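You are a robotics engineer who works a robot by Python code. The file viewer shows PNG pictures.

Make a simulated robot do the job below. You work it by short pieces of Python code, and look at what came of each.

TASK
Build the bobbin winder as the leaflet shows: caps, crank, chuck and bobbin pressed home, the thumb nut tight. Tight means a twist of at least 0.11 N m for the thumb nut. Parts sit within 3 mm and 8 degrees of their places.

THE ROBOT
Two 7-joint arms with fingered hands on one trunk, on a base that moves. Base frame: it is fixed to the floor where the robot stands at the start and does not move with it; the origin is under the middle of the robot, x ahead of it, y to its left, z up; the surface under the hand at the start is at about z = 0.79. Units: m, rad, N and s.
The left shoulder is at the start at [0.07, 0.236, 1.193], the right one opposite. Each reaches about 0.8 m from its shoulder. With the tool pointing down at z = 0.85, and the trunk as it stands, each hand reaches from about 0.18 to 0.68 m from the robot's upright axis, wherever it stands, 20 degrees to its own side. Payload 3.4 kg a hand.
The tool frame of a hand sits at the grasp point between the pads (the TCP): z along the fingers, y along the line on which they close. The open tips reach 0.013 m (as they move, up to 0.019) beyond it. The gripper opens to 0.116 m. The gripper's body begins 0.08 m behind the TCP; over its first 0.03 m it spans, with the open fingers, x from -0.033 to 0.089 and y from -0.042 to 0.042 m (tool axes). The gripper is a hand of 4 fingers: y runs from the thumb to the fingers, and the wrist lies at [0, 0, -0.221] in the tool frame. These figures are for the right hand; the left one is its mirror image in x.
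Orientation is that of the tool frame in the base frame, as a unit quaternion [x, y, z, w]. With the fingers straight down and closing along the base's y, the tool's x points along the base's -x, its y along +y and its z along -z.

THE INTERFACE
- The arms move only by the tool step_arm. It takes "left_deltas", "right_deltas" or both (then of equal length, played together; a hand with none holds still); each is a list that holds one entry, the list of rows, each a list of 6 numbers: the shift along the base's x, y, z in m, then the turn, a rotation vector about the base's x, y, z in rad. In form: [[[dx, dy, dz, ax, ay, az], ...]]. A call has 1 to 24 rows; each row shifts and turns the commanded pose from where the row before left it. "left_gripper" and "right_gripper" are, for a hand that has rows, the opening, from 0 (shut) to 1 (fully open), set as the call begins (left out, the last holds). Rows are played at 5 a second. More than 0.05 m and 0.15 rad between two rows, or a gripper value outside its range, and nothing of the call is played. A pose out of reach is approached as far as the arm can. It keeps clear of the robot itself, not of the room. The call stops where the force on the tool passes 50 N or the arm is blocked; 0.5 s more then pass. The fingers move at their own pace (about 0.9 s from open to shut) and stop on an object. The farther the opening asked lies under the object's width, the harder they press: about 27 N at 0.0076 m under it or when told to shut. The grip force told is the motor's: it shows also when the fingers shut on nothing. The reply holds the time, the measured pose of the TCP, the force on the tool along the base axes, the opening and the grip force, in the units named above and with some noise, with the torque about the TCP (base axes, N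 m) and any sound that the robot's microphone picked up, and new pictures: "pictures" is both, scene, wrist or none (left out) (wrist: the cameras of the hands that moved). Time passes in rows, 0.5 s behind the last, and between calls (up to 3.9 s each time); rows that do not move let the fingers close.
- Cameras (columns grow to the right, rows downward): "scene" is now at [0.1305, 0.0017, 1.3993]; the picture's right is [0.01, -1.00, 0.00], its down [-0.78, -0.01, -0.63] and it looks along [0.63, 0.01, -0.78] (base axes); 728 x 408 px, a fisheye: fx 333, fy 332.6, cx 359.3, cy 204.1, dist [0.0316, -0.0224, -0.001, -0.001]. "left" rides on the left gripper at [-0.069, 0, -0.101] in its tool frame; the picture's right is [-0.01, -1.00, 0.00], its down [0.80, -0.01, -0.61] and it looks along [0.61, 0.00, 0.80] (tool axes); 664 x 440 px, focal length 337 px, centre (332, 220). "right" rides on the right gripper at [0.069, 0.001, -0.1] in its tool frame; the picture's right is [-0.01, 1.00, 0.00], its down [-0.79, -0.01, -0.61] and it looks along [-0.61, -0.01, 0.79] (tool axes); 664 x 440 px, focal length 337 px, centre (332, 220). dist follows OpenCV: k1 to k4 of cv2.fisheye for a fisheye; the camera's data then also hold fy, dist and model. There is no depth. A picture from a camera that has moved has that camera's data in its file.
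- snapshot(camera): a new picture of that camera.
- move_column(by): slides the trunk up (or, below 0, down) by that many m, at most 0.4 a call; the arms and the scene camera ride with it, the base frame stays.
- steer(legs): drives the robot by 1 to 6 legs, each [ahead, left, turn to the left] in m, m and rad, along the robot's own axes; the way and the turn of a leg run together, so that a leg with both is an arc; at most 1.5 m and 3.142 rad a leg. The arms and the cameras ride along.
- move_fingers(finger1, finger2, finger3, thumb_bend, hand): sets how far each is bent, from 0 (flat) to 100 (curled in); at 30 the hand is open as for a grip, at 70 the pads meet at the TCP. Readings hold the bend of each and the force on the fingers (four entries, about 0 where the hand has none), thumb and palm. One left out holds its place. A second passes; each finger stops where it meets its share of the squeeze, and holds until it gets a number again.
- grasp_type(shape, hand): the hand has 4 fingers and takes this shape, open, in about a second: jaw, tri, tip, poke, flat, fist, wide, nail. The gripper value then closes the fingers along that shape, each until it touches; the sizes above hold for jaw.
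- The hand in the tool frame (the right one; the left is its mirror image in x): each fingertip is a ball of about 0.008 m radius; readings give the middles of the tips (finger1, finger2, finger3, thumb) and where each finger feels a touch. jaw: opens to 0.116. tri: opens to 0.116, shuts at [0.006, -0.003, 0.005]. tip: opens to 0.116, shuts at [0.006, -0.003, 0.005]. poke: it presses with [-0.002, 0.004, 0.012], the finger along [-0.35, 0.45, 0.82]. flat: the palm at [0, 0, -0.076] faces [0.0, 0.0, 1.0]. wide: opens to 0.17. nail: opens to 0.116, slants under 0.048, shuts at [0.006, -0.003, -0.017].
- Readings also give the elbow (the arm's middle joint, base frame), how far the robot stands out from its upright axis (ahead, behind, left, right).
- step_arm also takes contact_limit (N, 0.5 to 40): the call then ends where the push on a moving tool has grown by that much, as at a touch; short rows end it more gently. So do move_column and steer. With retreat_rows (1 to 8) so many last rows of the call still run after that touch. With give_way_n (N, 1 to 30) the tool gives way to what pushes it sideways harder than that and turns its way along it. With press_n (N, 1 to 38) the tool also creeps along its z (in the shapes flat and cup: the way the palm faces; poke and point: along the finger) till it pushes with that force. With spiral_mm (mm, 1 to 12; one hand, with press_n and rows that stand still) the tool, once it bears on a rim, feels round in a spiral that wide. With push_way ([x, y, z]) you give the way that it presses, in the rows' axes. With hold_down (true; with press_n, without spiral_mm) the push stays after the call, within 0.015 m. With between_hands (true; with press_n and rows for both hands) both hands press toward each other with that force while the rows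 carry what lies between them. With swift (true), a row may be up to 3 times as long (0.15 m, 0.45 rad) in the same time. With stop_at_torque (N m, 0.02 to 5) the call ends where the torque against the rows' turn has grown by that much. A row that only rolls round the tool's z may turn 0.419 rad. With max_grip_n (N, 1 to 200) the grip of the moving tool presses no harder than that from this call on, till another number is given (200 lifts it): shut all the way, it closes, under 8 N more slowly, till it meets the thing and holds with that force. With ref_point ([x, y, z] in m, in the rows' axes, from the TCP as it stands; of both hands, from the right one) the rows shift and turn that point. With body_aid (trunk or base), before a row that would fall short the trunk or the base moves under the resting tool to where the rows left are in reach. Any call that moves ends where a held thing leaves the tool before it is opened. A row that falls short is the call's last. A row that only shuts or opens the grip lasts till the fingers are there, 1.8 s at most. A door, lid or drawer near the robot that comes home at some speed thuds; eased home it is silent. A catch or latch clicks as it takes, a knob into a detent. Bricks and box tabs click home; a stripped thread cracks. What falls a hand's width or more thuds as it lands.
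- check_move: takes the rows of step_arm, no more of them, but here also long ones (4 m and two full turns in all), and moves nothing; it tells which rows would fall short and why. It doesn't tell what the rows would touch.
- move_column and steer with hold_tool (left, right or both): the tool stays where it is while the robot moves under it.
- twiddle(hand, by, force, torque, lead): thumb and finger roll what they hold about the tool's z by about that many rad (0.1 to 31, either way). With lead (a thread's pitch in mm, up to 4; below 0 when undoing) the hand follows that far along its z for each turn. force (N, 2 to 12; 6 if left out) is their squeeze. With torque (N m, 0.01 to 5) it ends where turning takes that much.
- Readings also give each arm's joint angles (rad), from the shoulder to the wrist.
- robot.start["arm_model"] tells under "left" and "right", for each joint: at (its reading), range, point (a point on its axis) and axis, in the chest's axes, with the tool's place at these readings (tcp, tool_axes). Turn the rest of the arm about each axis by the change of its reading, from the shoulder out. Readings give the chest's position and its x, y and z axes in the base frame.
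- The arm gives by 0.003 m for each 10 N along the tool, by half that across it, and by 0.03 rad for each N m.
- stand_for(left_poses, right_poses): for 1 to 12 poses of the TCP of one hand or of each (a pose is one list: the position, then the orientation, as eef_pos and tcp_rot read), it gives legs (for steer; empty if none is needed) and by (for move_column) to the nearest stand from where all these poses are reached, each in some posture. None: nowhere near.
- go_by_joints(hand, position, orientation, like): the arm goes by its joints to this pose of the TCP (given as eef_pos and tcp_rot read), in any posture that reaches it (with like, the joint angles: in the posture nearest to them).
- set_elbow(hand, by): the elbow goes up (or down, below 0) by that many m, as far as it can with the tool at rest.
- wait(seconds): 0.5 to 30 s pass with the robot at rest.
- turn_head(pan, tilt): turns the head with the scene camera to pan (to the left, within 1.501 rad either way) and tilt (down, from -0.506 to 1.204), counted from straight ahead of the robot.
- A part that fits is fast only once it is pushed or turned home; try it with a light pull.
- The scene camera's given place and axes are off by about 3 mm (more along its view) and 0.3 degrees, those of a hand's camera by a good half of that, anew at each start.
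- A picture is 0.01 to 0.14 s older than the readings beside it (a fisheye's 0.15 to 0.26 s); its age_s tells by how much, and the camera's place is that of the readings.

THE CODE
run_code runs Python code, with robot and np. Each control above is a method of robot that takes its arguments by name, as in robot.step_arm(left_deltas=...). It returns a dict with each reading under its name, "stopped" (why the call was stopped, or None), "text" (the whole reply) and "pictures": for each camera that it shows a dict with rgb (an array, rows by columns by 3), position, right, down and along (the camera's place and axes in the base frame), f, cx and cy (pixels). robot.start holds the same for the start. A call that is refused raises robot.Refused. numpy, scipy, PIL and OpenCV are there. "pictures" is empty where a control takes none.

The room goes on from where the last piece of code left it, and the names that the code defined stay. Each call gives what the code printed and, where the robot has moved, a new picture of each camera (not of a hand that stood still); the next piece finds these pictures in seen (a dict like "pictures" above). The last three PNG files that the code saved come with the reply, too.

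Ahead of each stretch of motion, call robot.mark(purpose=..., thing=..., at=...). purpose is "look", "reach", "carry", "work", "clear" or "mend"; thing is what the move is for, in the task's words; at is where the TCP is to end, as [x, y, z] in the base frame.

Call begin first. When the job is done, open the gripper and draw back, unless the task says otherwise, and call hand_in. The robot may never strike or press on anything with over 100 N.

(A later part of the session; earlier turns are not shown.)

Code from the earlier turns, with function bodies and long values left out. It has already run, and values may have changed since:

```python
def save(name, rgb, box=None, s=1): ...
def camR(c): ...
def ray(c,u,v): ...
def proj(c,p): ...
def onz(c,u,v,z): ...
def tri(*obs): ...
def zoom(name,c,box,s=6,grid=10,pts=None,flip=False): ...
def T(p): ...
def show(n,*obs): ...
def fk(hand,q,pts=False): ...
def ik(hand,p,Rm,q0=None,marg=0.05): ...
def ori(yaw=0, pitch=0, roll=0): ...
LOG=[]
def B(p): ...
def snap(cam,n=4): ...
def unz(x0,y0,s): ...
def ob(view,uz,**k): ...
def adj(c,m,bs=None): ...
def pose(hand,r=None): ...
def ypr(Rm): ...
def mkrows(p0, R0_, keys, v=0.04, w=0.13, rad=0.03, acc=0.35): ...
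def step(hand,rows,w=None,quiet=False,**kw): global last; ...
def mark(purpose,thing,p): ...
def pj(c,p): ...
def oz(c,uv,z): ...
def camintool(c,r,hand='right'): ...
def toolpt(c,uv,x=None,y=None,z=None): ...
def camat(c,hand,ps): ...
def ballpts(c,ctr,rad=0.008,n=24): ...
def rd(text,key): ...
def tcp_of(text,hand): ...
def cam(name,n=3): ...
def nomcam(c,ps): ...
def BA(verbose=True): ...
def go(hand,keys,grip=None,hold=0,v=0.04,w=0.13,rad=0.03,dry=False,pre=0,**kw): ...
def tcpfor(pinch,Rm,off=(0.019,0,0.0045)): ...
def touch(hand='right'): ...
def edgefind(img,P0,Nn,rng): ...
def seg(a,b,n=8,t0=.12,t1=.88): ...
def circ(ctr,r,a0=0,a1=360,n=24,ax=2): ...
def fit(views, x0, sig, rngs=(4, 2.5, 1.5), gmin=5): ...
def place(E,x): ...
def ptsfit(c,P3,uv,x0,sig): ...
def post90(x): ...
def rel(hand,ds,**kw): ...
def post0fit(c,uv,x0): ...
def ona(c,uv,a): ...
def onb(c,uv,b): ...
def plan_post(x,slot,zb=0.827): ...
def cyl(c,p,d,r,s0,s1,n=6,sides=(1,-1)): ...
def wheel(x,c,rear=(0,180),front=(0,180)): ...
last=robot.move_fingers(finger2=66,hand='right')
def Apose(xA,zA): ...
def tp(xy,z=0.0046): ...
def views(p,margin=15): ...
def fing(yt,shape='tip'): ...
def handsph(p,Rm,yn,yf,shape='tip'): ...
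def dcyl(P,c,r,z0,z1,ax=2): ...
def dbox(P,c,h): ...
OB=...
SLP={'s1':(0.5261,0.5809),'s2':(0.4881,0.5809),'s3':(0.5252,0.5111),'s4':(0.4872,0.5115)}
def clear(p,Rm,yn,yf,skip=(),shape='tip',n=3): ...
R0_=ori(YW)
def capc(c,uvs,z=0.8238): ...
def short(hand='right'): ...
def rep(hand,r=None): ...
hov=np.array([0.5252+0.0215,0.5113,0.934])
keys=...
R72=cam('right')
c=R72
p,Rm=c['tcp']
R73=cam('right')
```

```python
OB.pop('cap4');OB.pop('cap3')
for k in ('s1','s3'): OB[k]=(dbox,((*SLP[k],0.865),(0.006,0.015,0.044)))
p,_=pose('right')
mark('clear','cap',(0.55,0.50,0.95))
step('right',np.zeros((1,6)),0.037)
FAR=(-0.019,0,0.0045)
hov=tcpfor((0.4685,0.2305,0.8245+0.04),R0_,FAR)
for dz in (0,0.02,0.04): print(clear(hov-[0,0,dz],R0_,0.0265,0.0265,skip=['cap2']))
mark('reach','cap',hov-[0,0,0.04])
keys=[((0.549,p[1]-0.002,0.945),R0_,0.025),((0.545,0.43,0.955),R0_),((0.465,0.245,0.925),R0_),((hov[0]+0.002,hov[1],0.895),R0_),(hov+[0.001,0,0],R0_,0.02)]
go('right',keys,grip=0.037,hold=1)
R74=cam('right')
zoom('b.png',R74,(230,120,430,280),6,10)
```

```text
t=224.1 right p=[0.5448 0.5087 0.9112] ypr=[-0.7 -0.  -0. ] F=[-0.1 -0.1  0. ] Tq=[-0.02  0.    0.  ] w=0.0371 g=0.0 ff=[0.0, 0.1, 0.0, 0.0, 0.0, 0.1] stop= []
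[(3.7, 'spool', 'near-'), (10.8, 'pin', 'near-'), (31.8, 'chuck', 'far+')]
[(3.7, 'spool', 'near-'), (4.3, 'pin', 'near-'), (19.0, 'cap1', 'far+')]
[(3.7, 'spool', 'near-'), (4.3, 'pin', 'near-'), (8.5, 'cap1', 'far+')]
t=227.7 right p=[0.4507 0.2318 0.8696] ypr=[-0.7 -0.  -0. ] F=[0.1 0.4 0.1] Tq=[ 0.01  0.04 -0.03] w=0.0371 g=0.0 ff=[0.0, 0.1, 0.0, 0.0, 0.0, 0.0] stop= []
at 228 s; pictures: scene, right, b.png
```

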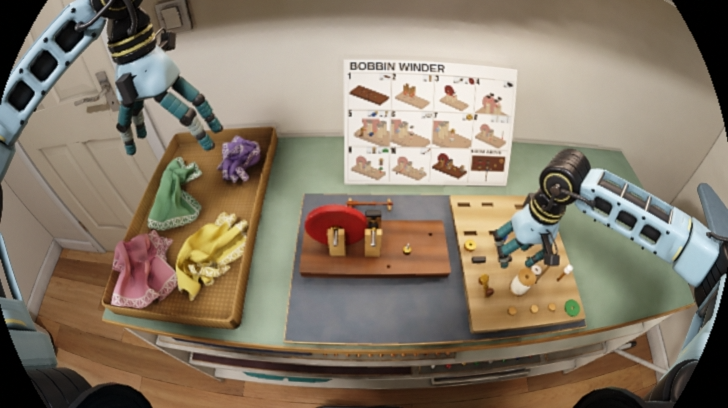

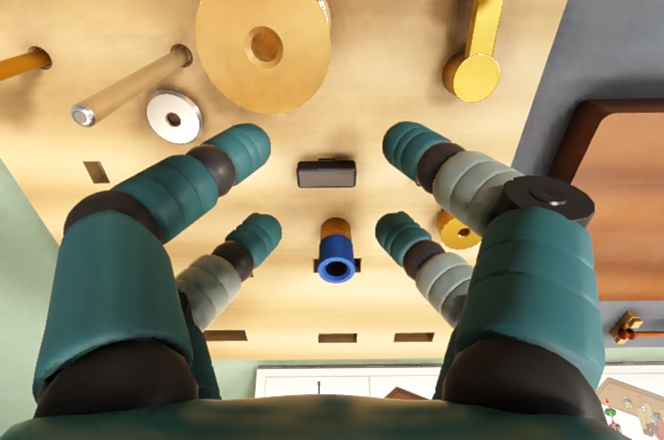

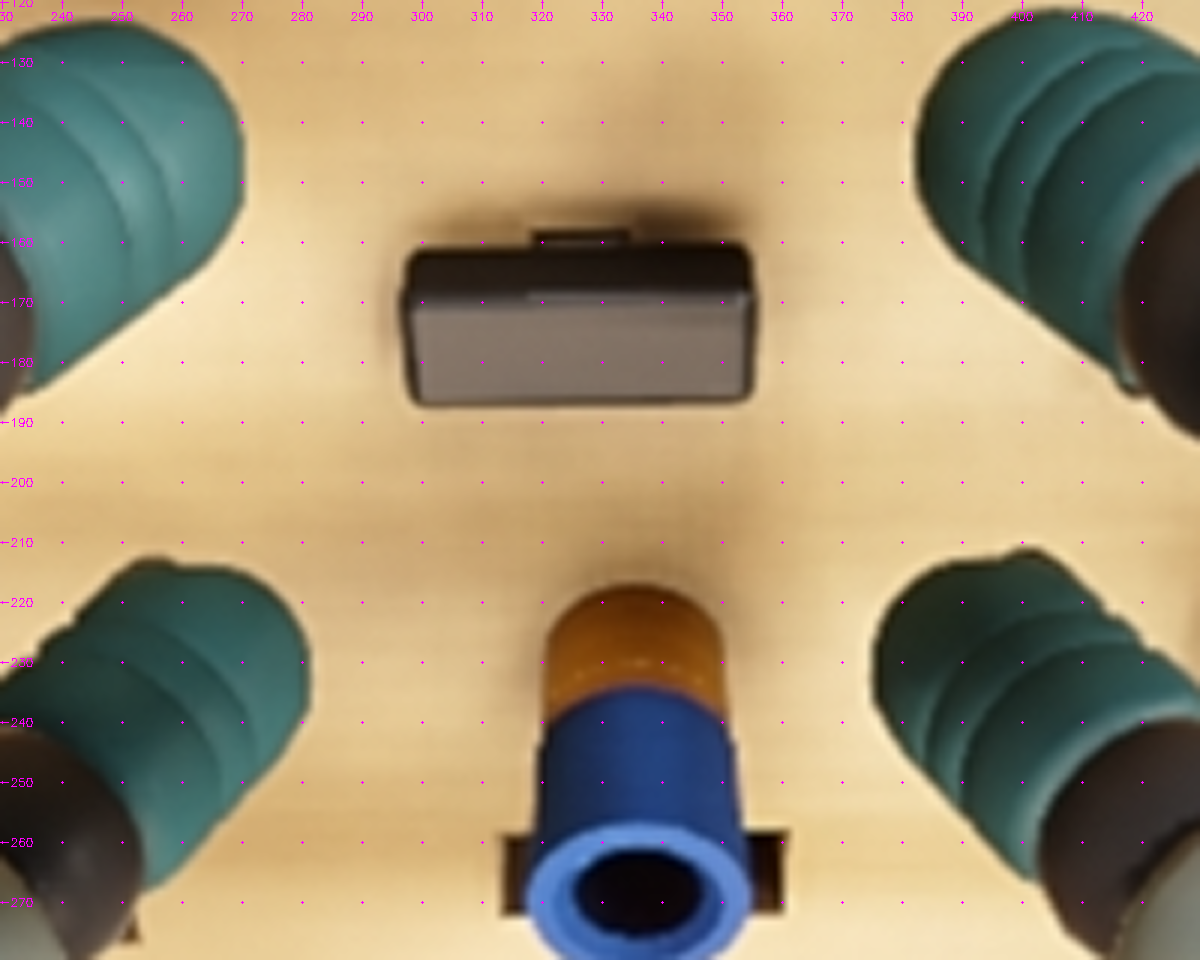

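```python
m=capc(R74,[(296.4,169.3),(355.8,168),(354.8,186.3),(298,187.4)])
c=R74
for uv in [(263,113),(196,30),(331,45),(263,45)]: print('spool',oz(c,uv,0.8655))
print('pin top',oz(c,(84,115),0.887),'pin base',oz(c,(181,56),0.815))
p,_=c['tcp']; tgt=tcpfor((m[0]-0.0005,m[1],0.8245),R0_,FAR); print(tgt,tgt-p)
```

```text
corners [[0.4632, 0.2159, 0.8238], [0.4632, 0.2448, 0.8238], [0.4735, 0.2445, 0.8238], [0.4735, 0.2158, 0.8238]] centre [0.4683 0.2303 0.8238] tool [-0.0176 -0.0014  0.0458]
spool [0.4204 0.2128 0.8655]
spool [0.3973 0.1981 0.8655]
spool [0.4018 0.2344 0.8655]
spool [0.4014 0.2156 0.8655]
pin top [0.4122 0.1731 0.887 ] pin base [0.4133 0.1712 0.815 ]
[0.4488 0.2305 0.829 ] [-0.0019 -0.0013 -0.0406]
at 228 s; pictures: none, as the robot has not moved
```

```python
d=tgt-p
rel('right',[[d[0]/3,d[1]/3,-0.011]]*3+[[0,0,-0.002]]*5,contact_limit=2.5,max_grip_n=48)
def fingers(hand='right',**kw):
    global last
    last=robot.move_fingers(hand=hand,**kw); LOG.append(last['text']); rep(hand); touch(hand); return last
if last['stopped'] and pose('right')[0][2]<0.8315:
    fingers(finger2=70,finger3=70)
R75=cam('right'); zoom('b.png',R75,(230,160,430,300),6,10)
```

```text
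t=230.8 right p=[0.4487 0.2314 0.829 ] ypr=[-0.7 -0.  -0. ] F=[ 0.5  0.2 -0.4] Tq=[ 0.01 -0.01 -0.03] w=0.0371 g=0.0 ff=[0.0, 0.0, 0.0, 0.1, 0.1, 0.0] stop=stopped in row 8 (right hand): the force on the tool changed by as much as was asked; the  []
t=231.7 right p=[0.449  0.2299 0.8311] ypr=[-0.8  0.2  0. ] F=[-1.1 -0.6  9.7] Tq=[ 0.13 -0.16 -0.01] w=0.038 g=7.4 ff=[0.0, 9.4, 5.3, 0.0, 0.0, 0.0] stop= []
[[0.019, 0.0266, 0.005], [-0.0192, 0.0219, 0.0089], [-0.0185, -0.0212, 0.0076], [0.0199, -0.0272, 0.0053]] ['right_touch: [-, [-0.0178, 0.0199, 0.0137], [-0.0176, -0.0154, 0.0094], -]']
at 232 s; pictures: scene, right, b.png
```

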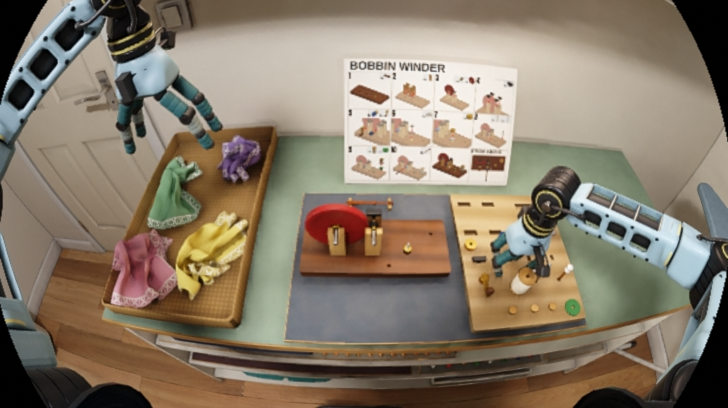

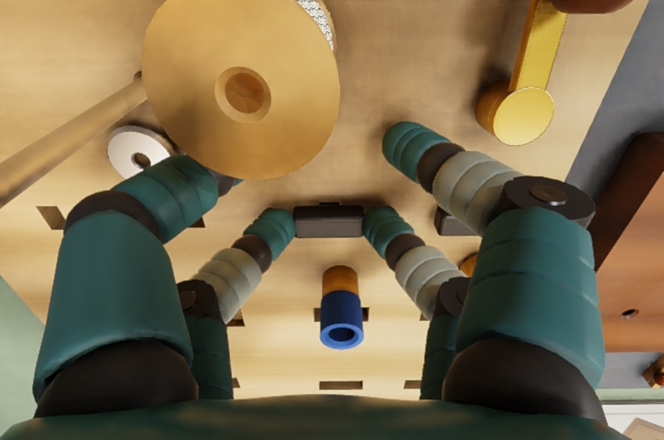

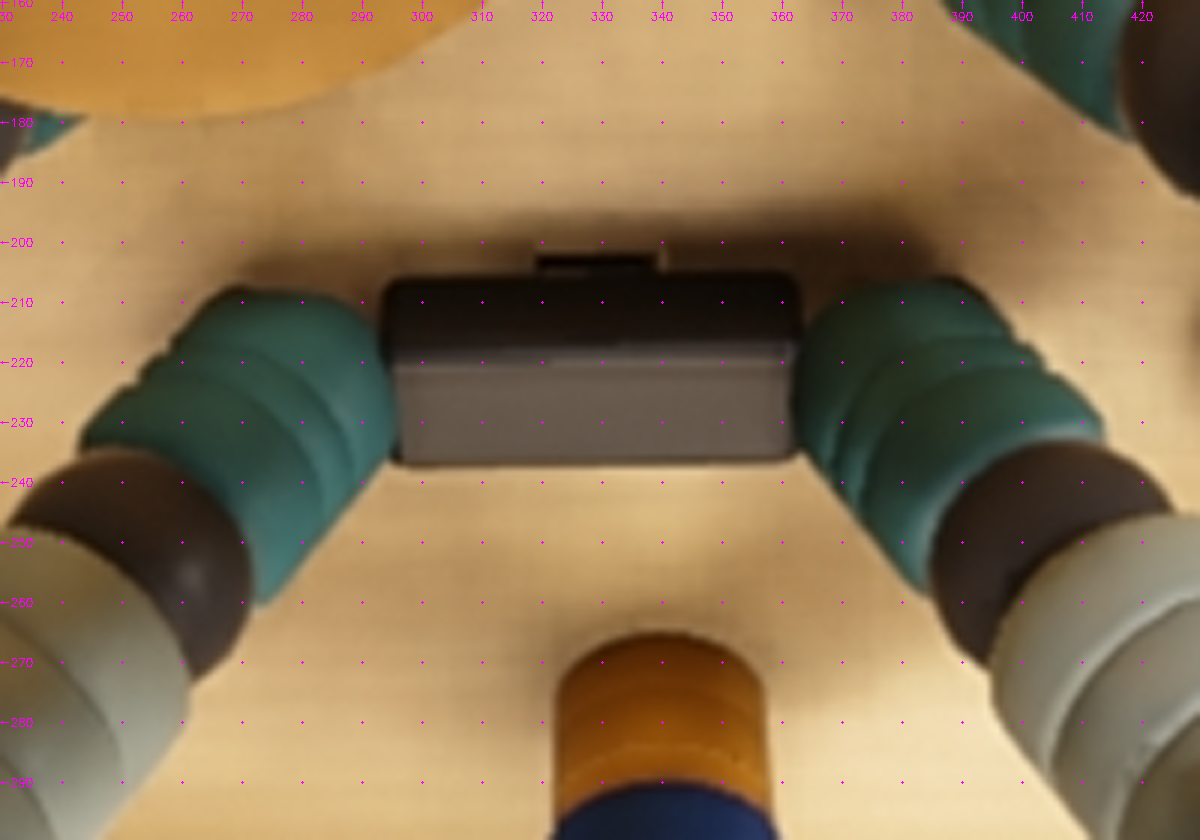

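```python
mark('carry','cap',(0.4691,0.5809,0.916))
rel('right',[[0,0,0.002],[0,0,0.002],[0,0,0.003],[0,0,0.004],[0,0,0.005]]); touch()
R76=cam('right'); zoom('b.png',R76,(230,160,430,300),6,10)
```

```text
t=233.1 right p=[0.4484 0.2306 0.8447] ypr=[-0.8 -0.1 -0. ] F=[-0.4  0.  -0.2] Tq=[ 0.05  0.05 -0.01] w=0.038 g=4.2 ff=[0.0, 4.4, 4.4, 0.1, 0.1, 0.0] stop= []
[[0.019, 0.0266, 0.005], [-0.0184, 0.0228, 0.0092], [-0.0184, -0.0192, 0.0075], [0.0199, -0.0272, 0.0053]] ['right_touch: [-, [-0.0192, 0.0158, 0.0084], [-0.019, -0.0138, 0.0085], -]']
at 233 s; pictures: scene, right, b.png
```

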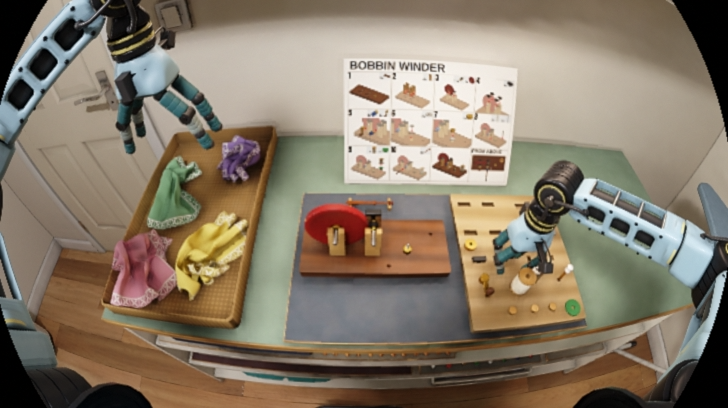

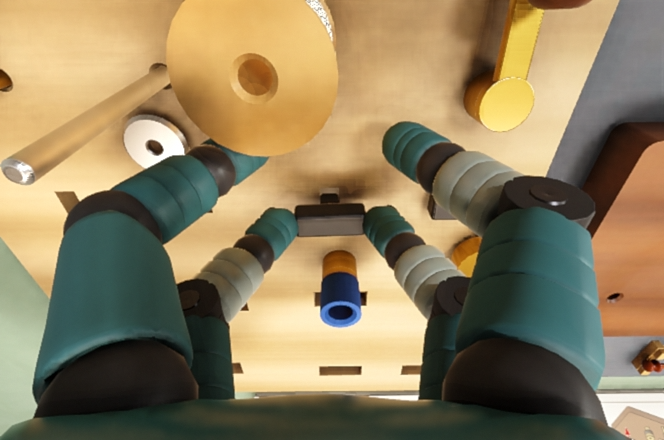

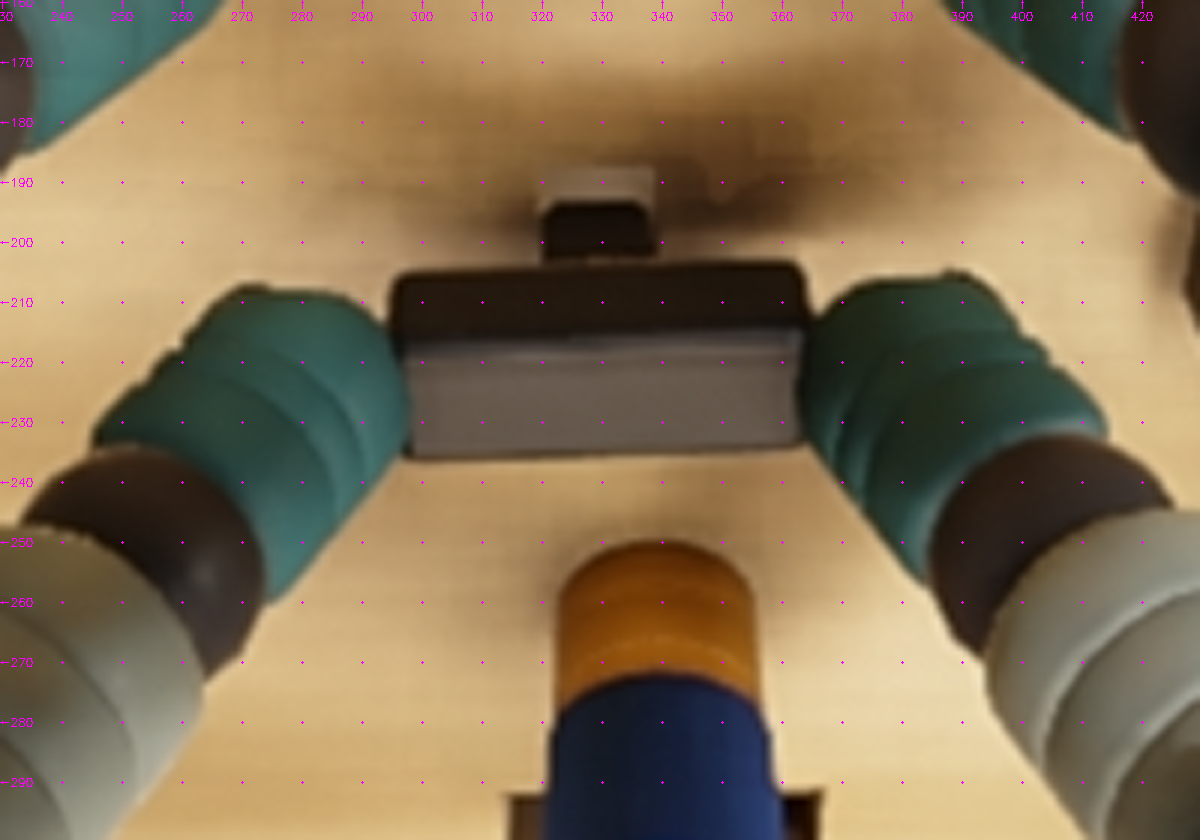

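```python
p,_=pose('right')
hov=np.array([0.4881-0.0197,0.5797,0.937])
keys=[((p[0]+0.003,p[1]+0.002,0.90),None,0.03),((0.46,0.36,0.95),R0_),((0.462,0.572,0.953),R0_),(hov,R0_,0.015)]
go('right',keys,hold=0); fingers(finger2=70,finger3=70)
R77=cam('right')
zoom('b.png',R77,(250,120,410,270),7,10)
```

```text
t=237.2 right p=[0.4704 0.5788 0.9363] ypr=[-0.8 -0.1 -0. ] F=[0.1 0.  0.3] Tq=[-0.01 -0.    0.  ] w=0.038 g=4.4 ff=[0.1, 4.5, 4.4, 0.0, 0.1, 0.1] stop= []
t=238.1 right p=[0.4704 0.5788 0.9365] ypr=[-0.8 -0.1 -0. ] F=[-0.7  0.7 -0.2] Tq=[-0.02  0.04 -0.02] w=0.038 g=7.5 ff=[0.0, 7.6, 7.6, 0.1, 0.1, 0.1] stop= []
[[0.019, 0.0266, 0.005], [-0.0184, 0.0228, 0.0092], [-0.0194, -0.019, 0.0078], [0.0199, -0.0272, 0.0053]] ['right_touch: [-, [-0.0188, 0.0159, 0.0086], [-0.0187, -0.0141, 0.0081], -]']
at 238 s; pictures: scene, right, b.png
```

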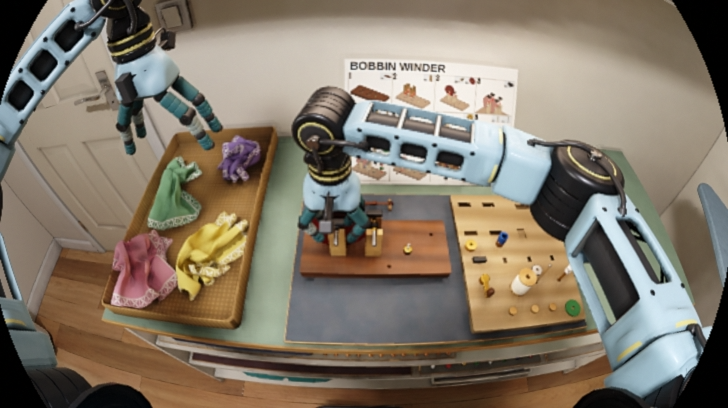

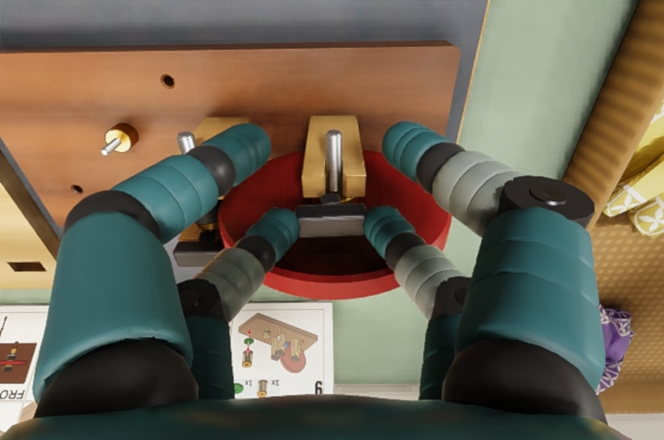

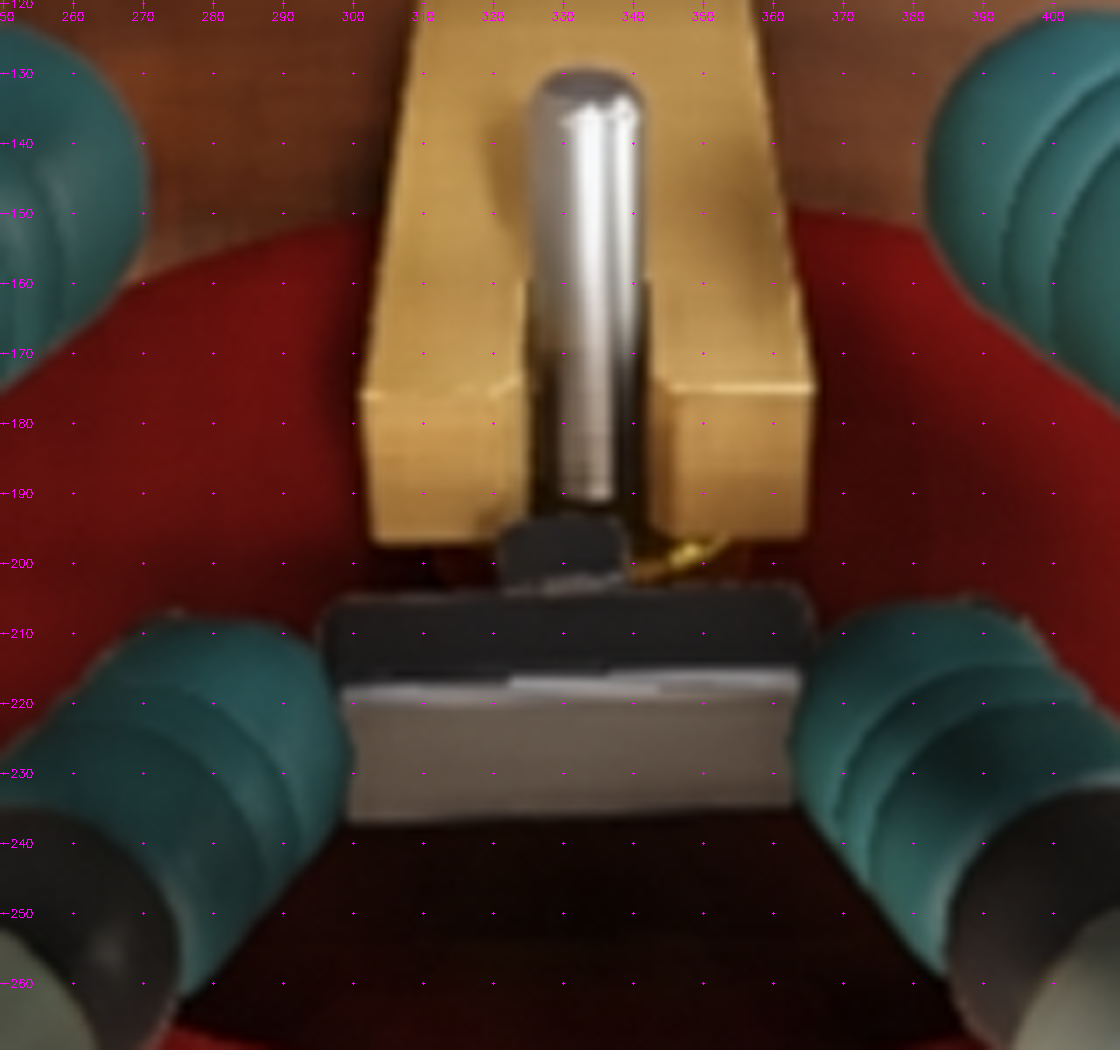

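```python
c=R77; p,Rm=c['tcp']; print(p)
for nm,uv in [('front -b',(301.2,176)),('front +b',(366,174.8)),('rear -b',(302.7,197.5)),('rear +b',(364.8,196.3))]:
    q=oz(c,uv,0.899); print(nm,q,Rm.T@(q-p))
for z in (0.007,0.008): print('cap rear edge',toolpt(c,(331,236),z=z),'front top',toolpt(c,(331,217),z=z+0.0005),'front low',toolpt(c,(330,204),z=z+0.009),'ends',toolpt(c,(295,210),z=z+0.005),toolpt(c,(366,210),z=z+0.005),'tongue',toolpt(c,(329.8,193.3),x=-0.0135))
print('axle end',oz(c,(333.2,133),0.8885))
```

```text
[0.4704 0.5788 0.9365]
front -b [0.4818 0.5659 0.899 ] [-0.0116 -0.0128  0.0375]
front +b [0.4819 0.596  0.899 ] [-0.0113  0.0173  0.0375]
rear -b [0.4937 0.5656 0.899 ] [-0.0235 -0.0128  0.0375]
rear +b [0.4938 0.5958 0.899 ] [-0.0232  0.0173  0.0374]
cap rear edge [-0.0225  0.0009  0.007 ] front top [-0.0131  0.0011  0.0075] front low [-0.0127  0.0007  0.016 ] ends [-0.0127 -0.0136  0.012 ] [-0.0131  0.0153  0.012 ] tongue [-0.0135  0.0005  0.0254]
cap rear edge [-0.0233  0.0009  0.008 ] front top [-0.0138  0.0011  0.0085] front low [-0.0134  0.0007  0.017 ] ends [-0.0134 -0.0137  0.013 ] [-0.0138  0.0154  0.013 ] tongue [-0.0135  0.0005  0.0254]
axle end [0.4656 0.5812 0.8885]
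at 238 s; pictures: none, as the robot has not moved
```

```python
mark('work','cap',(0.4694,0.5804,0.916))
rel('right',[[-0.0004,0.0007,-0.003]]*2+[[0,0,-0.003]]*3+[[0,0,-0.002]]*7,contact_limit=6)
touch()
R78=cam('right'); zoom('b.png',R78,(250,120,410,270),7,10)
```

```text
t=240.7 right p=[0.4679 0.5808 0.9176] ypr=[-0.7  0.2  0.2] F=[1.2 0.3 1.8] Tq=[ 0.06 -0.04 -0.01] w=0.038 g=7.7 ff=[0.1, 8.1, 8.0, 0.0, 0.0, 0.0] stop=stopped in row 10 (right hand): the force on the tool changed by as much as was asked; the ['heard: snap']
[[0.019, 0.0266, 0.005], [-0.0184, 0.0228, 0.0092], [-0.0194, -0.019, 0.0078], [0.0199, -0.0272, 0.0053]] ['right_touch: [-, [-0.0189, 0.0154, 0.009], [-0.0188, -0.0149, 0.0077], -]']
at 241 s; pictures: scene, right, b.png
```

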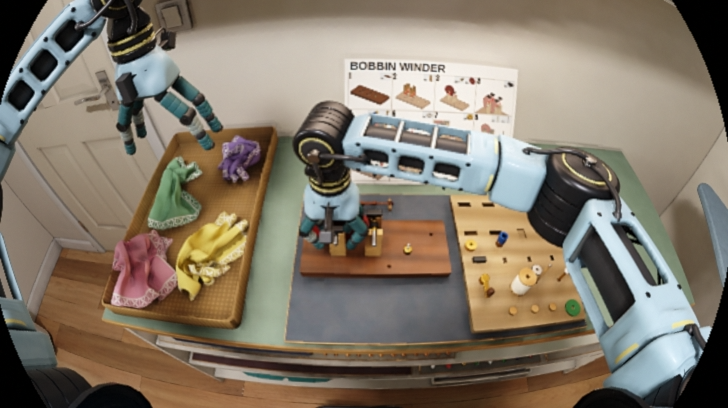

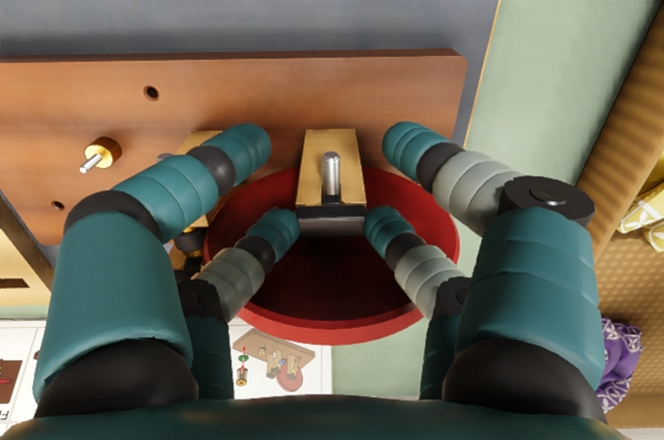

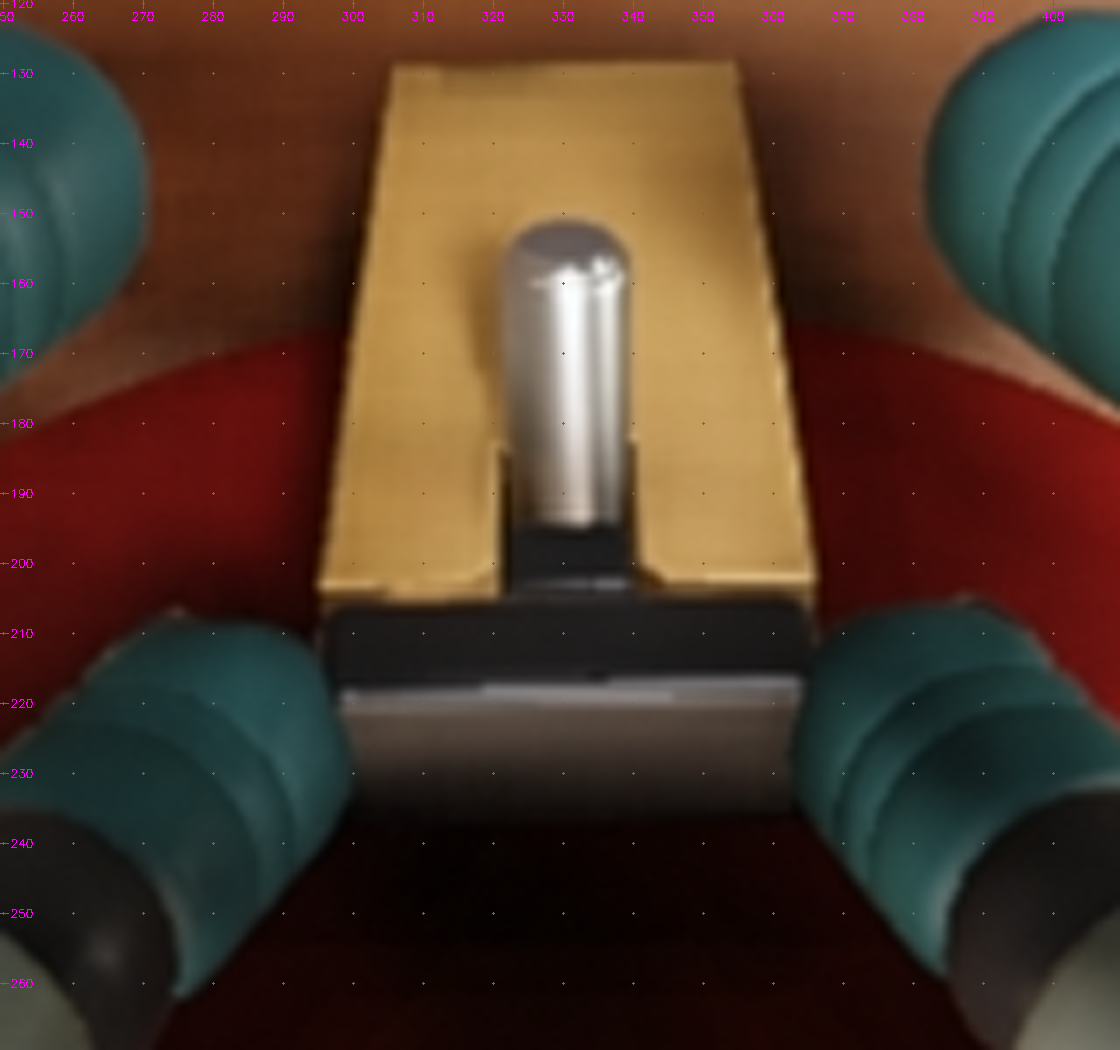

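```python
OB.pop('cap2'); OB['s2']=(dbox,((*SLP['s2'],0.865),(0.006,0.015,0.044)))
p,_=pose('right')
mark('clear','cap',(0.463,0.57,0.95))
step('right',np.zeros((1,6)),0.038)
hov=tcpfor((0.4692,0.2902,0.8285+0.03),R0_,FAR)
for dz in (0,0.015,0.03): print(clear(hov-[0,0,dz],R0_,0.027,0.027,skip=['cap1']))
mark('reach','cap',hov-[0,0,0.03])
keys=[((0.464,p[1]-0.002,0.947),R0_,0.025),((0.46,0.46,0.95),R0_),((0.453,0.30,0.915),R0_),((hov[0]+0.001,hov[1],0.89),R0_),(hov,R0_,0.02)]
go('right',keys,grip=0.038,hold=1)
R79=cam('right')
zoom('b.png',R79,(230,20,430,220),5,10)
```

```text
t=241.8 right p=[0.4685 0.5808 0.917 ] ypr=[-0.7  0.1  0. ] F=[0.5 0.  0.1] Tq=[0.03 0.01 0.  ] w=0.0386 g=0.1 ff=[0.0, 0.1, 0.1, 0.0, 0.0, 0.0] stop= []
[(21.1, 'spool', 'near-'), (28.9, 'hub', 'near+'), (29.8, 'nut', 'far+')]
[(12.2, 'spool', 'near-'), (16.6, 'hub', 'near+'), (19.0, 'nut', 'far+')]
[(5.2, 'spool', 'near-'), (9.4, 'hub', 'near+'), (12.7, 'arm', 'near+')]
t=245.3 right p=[0.4508 0.2904 0.8617] ypr=[-0.7  0.1  0.1] F=[-0.1  0.5 -1.2] Tq=[-0.01 -0.03  0.01] w=0.0377 g=0.1 ff=[0.1, 0.0, 0.0, 0.0, 0.1, 0.0] stop= []
at 245 s; pictures: scene, right, b.png
```

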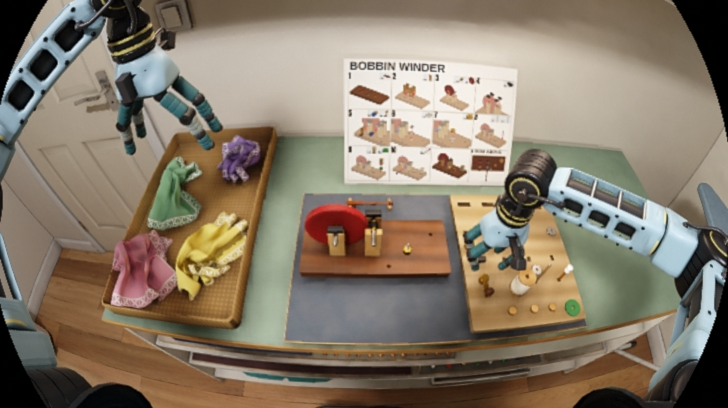

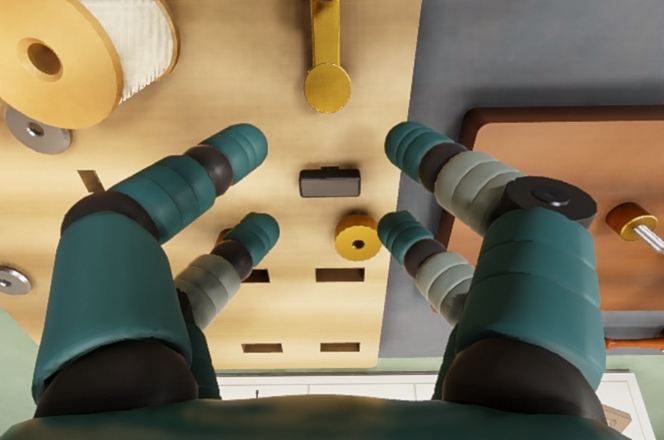

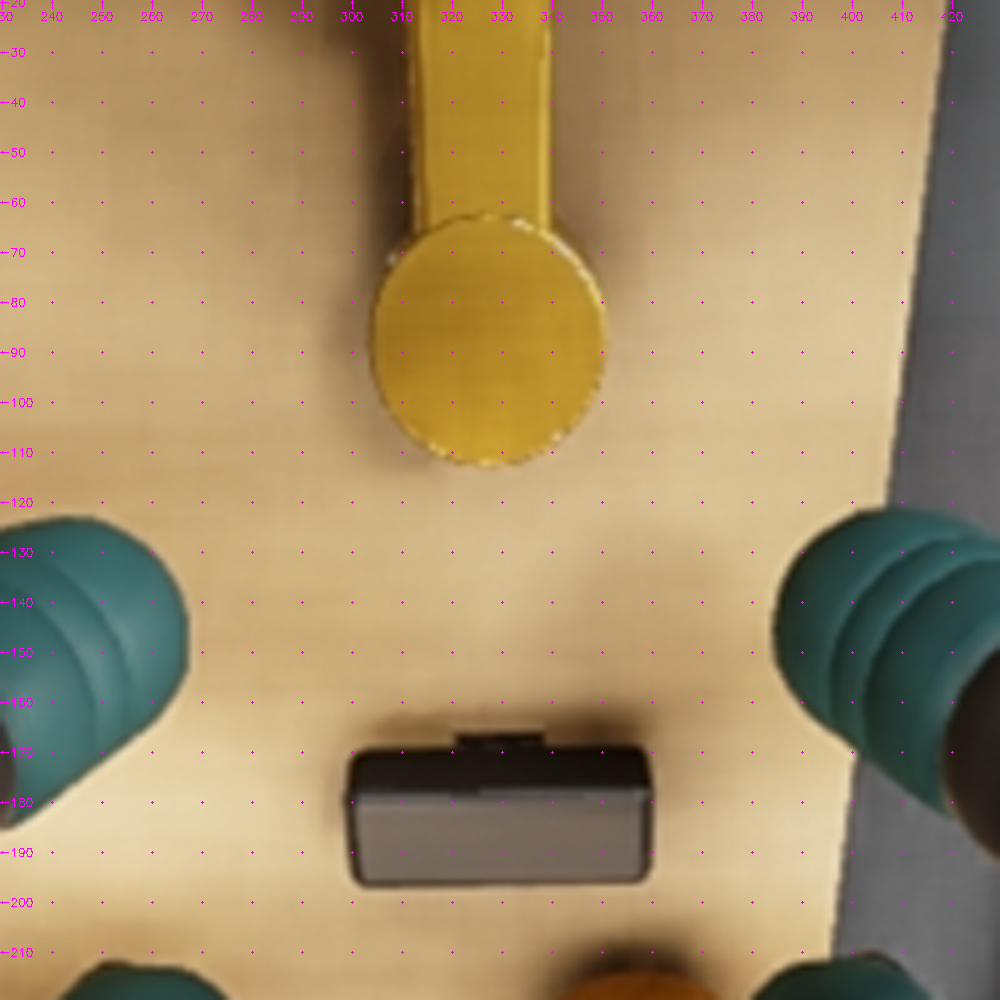

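```python
m=capc(R79,[(298.5,178.5),(360.3,177.3),(359.3,195.8),(300,197)])
p,_=R79['tcp']; tgt=np.array([m[0]-0.0007-0.019,m[1],0.8328]); d=tgt-p; print(d)
rel('right',[[d[0]/3,d[1]/3,d[2]*f] for f in (0.25,0.35,0.25)]+[[0,0,d[2]*0.1],[0,0,d[2]*0.05]])
R80=cam('right')
fingers(finger2=70,finger3=70)
R81=cam('right'); zoom('b.png',R81,(230,160,430,300),6,10)
```

```text
corners [[0.4638, 0.2762, 0.8238], [0.4639, 0.3051, 0.8238], [0.4742, 0.3049, 0.8238], [0.4742, 0.276, 0.8238]] centre [0.469  0.2906 0.8238] tool [-0.0182  0.0003  0.0379]
[-0.0014  0.0001 -0.0289]
t=246.8 right p=[0.4499 0.2895 0.834 ] ypr=[-0.7  0.1  0.1] F=[-0.3 -0.4 -0.3] Tq=[ 0.01 -0.03  0.01] w=0.0377 g=0.0 ff=[0.1, 0.0, 0.0, 0.0, 0.1, 0.0] stop= []
t=247.9 right p=[0.4489 0.2908 0.8365] ypr=[-0.7  0.1  0.1] F=[0.1 0.2 4.3] Tq=[-0.02 -0.07  0.02] w=0.0399 g=6.2 ff=[0.0, 6.1, 6.2, 0.0, 0.1, 0.0] stop= []
[[0.0181, 0.0273, 0.0048], [-0.0185, 0.0193, 0.0076], [-0.0188, -0.0199, 0.0087], [0.0189, -0.0273, 0.0056]] ['right_touch: [-, [-0.0187, 0.0149, 0.0107], [-0.0192, -0.0157, 0.0107], -]']
at 248 s; pictures: scene, right, b.png
```

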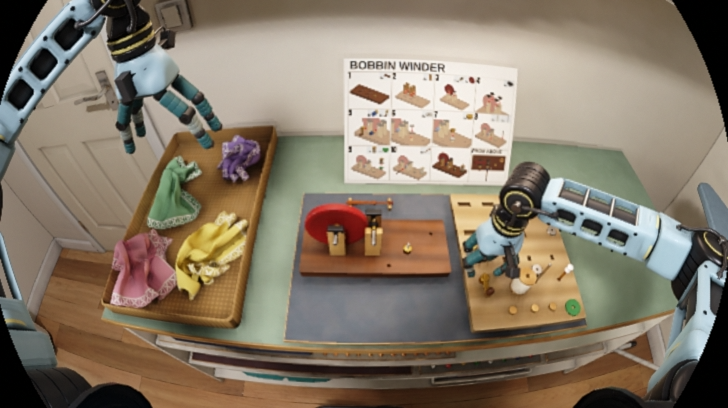

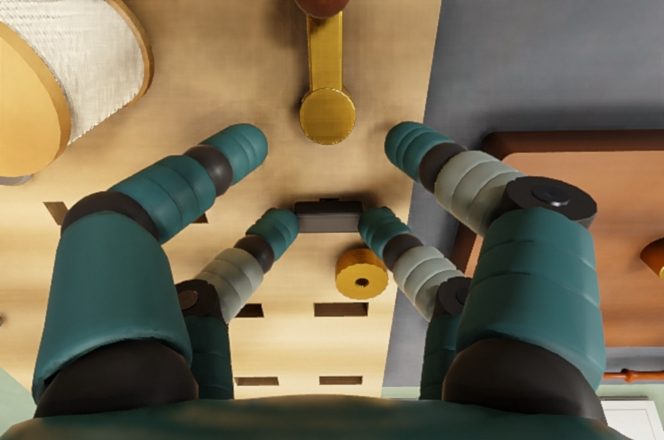

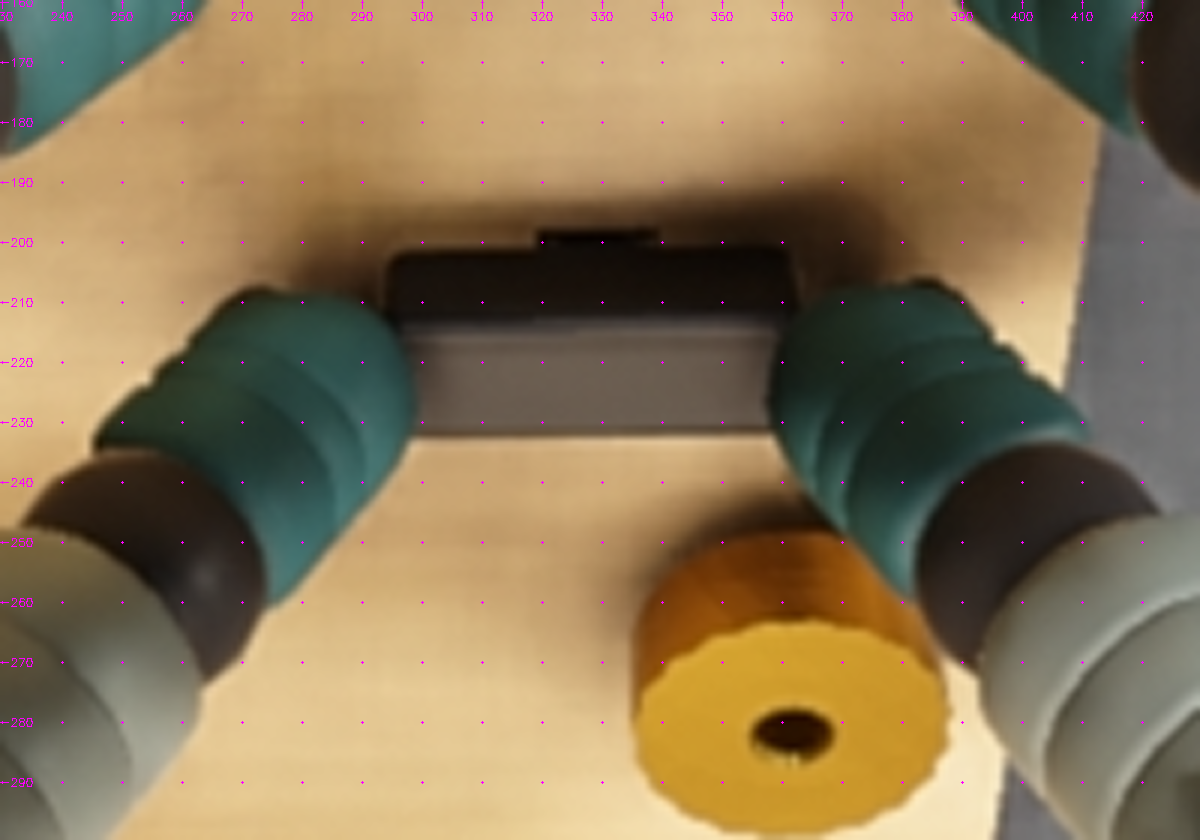

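```python
mark('mend','cap',(0.4493,0.2906,0.831))
fingers(finger2=59,finger3=59)
rel('right',[[0,0,-0.002],[0,0,-0.0018]])
fingers(finger2=70,finger3=70)
R81=cam('right'); zoom('b.png',R81,(230,160,430,300),6,10)
```

```text
t=249.1 right p=[0.4484 0.2898 0.8339] ypr=[-0.8  0.1  0.2] F=[ 0.   0.2 -0.1] Tq=[-0.01  0.04 -0.03] w=0.0399 g=0.0 ff=[0.0, 0.0, 0.0, 0.0, 0.0, 0.0] stop= []
[[0.0181, 0.0273, 0.0048], [-0.0193, 0.024, 0.0041], [-0.0194, -0.0232, 0.0051], [0.0189, -0.0273, 0.0056]] []
t=250.0 right p=[0.4485 0.2911 0.8311] ypr=[-0.8  0.1  0.2] F=[ 0.3 -0.4  0.1] Tq=[-0.01 -0.01  0.  ] w=0.0399 g=0.1 ff=[0.0, 0.1, 0.1, 0.0, 0.1, 0.0] stop= []
t=250.9 right p=[0.4483 0.2911 0.8318] ypr=[-0.7  0.1  0. ] F=[-0.8 -0.8  5.3] Tq=[ 0.   -0.05  0.  ] w=0.0399 g=6.5 ff=[0.0, 5.7, 6.2, 0.1, 0.0, 0.0] stop= []
[[0.0181, 0.0273, 0.0048], [-0.0189, 0.0204, 0.0083], [-0.0186, -0.0211, 0.008], [0.0189, -0.0273, 0.0056]] ['right_touch: [-, [-0.0181, 0.0154, 0.0076], [-0.0183, -0.0161, 0.009], -]']
at 251 s; pictures: scene, right, b.png
```

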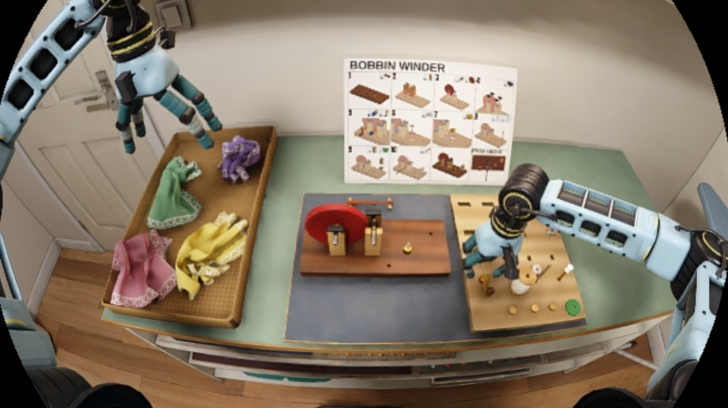

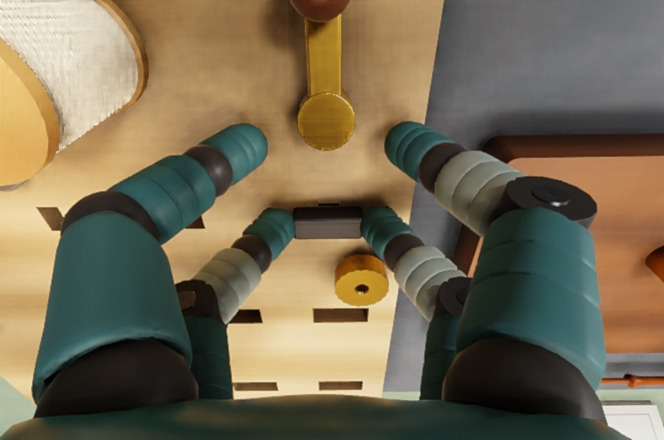

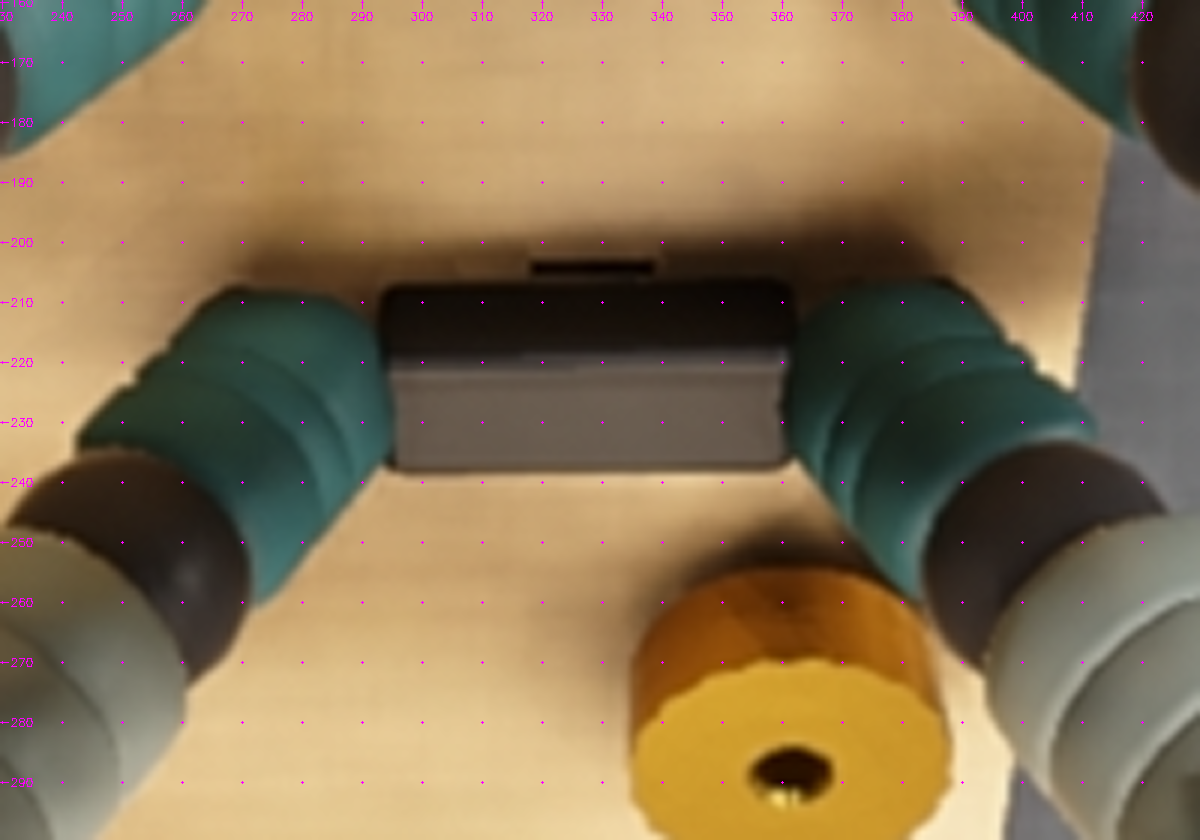

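```python
p,_=pose('right')
hov=np.array([0.4872-0.0205,0.5115,0.937])
mark('carry','cap',hov-[0,0,0.021])
keys=[((p[0],p[1],0.85),None,0.01),((0.453,0.30,0.90),R0_),((0.46,0.42,0.95),R0_),((0.462,0.505,0.952),R0_),(hov,R0_,0.015)]
go('right',keys,hold=0); touch()
if last['right_finger forces'][1]<6.5: fingers(finger2=70,finger3=70)
R82=cam('right')
zoom('b.png',R82,(250,120,410,270),7,10)
```

```text
t=254.3 right p=[0.4672 0.5116 0.9355] ypr=[-0.8 -0.2 -0.2] F=[-0.6  0.1  0.3] Tq=[0.   0.02 0.02] w=0.0399 g=5.5 ff=[0.1, 5.3, 5.5, 0.1, 0.0, 0.0] stop= []
[[0.0181, 0.0273, 0.0048], [-0.0189, 0.0204, 0.0083], [-0.0186, -0.0211, 0.008], [0.0189, -0.0273, 0.0056]] ['right_touch: [-, [-0.0188, 0.0158, 0.0077], [-0.0188, -0.0147, 0.0081], -]']
t=255.2 right p=[0.4672 0.5115 0.9356] ypr=[-0.8 -0.2 -0.2] F=[-1.   0.4 -0.1] Tq=[0.01 0.01 0.  ] w=0.0399 g=8.4 ff=[0.0, 8.0, 7.9, 0.0, 0.1, 0.0] stop= []
[[0.0181, 0.0273, 0.0048], [-0.0192, 0.0201, 0.0081], [-0.0186, -0.0211, 0.008], [0.0189, -0.0273, 0.0056]] ['right_touch: [-, [-0.0182, 0.0147, 0.0088], [-0.0189, -0.0152, 0.0079], -]']
at 255 s; pictures: scene, right, b.png
```

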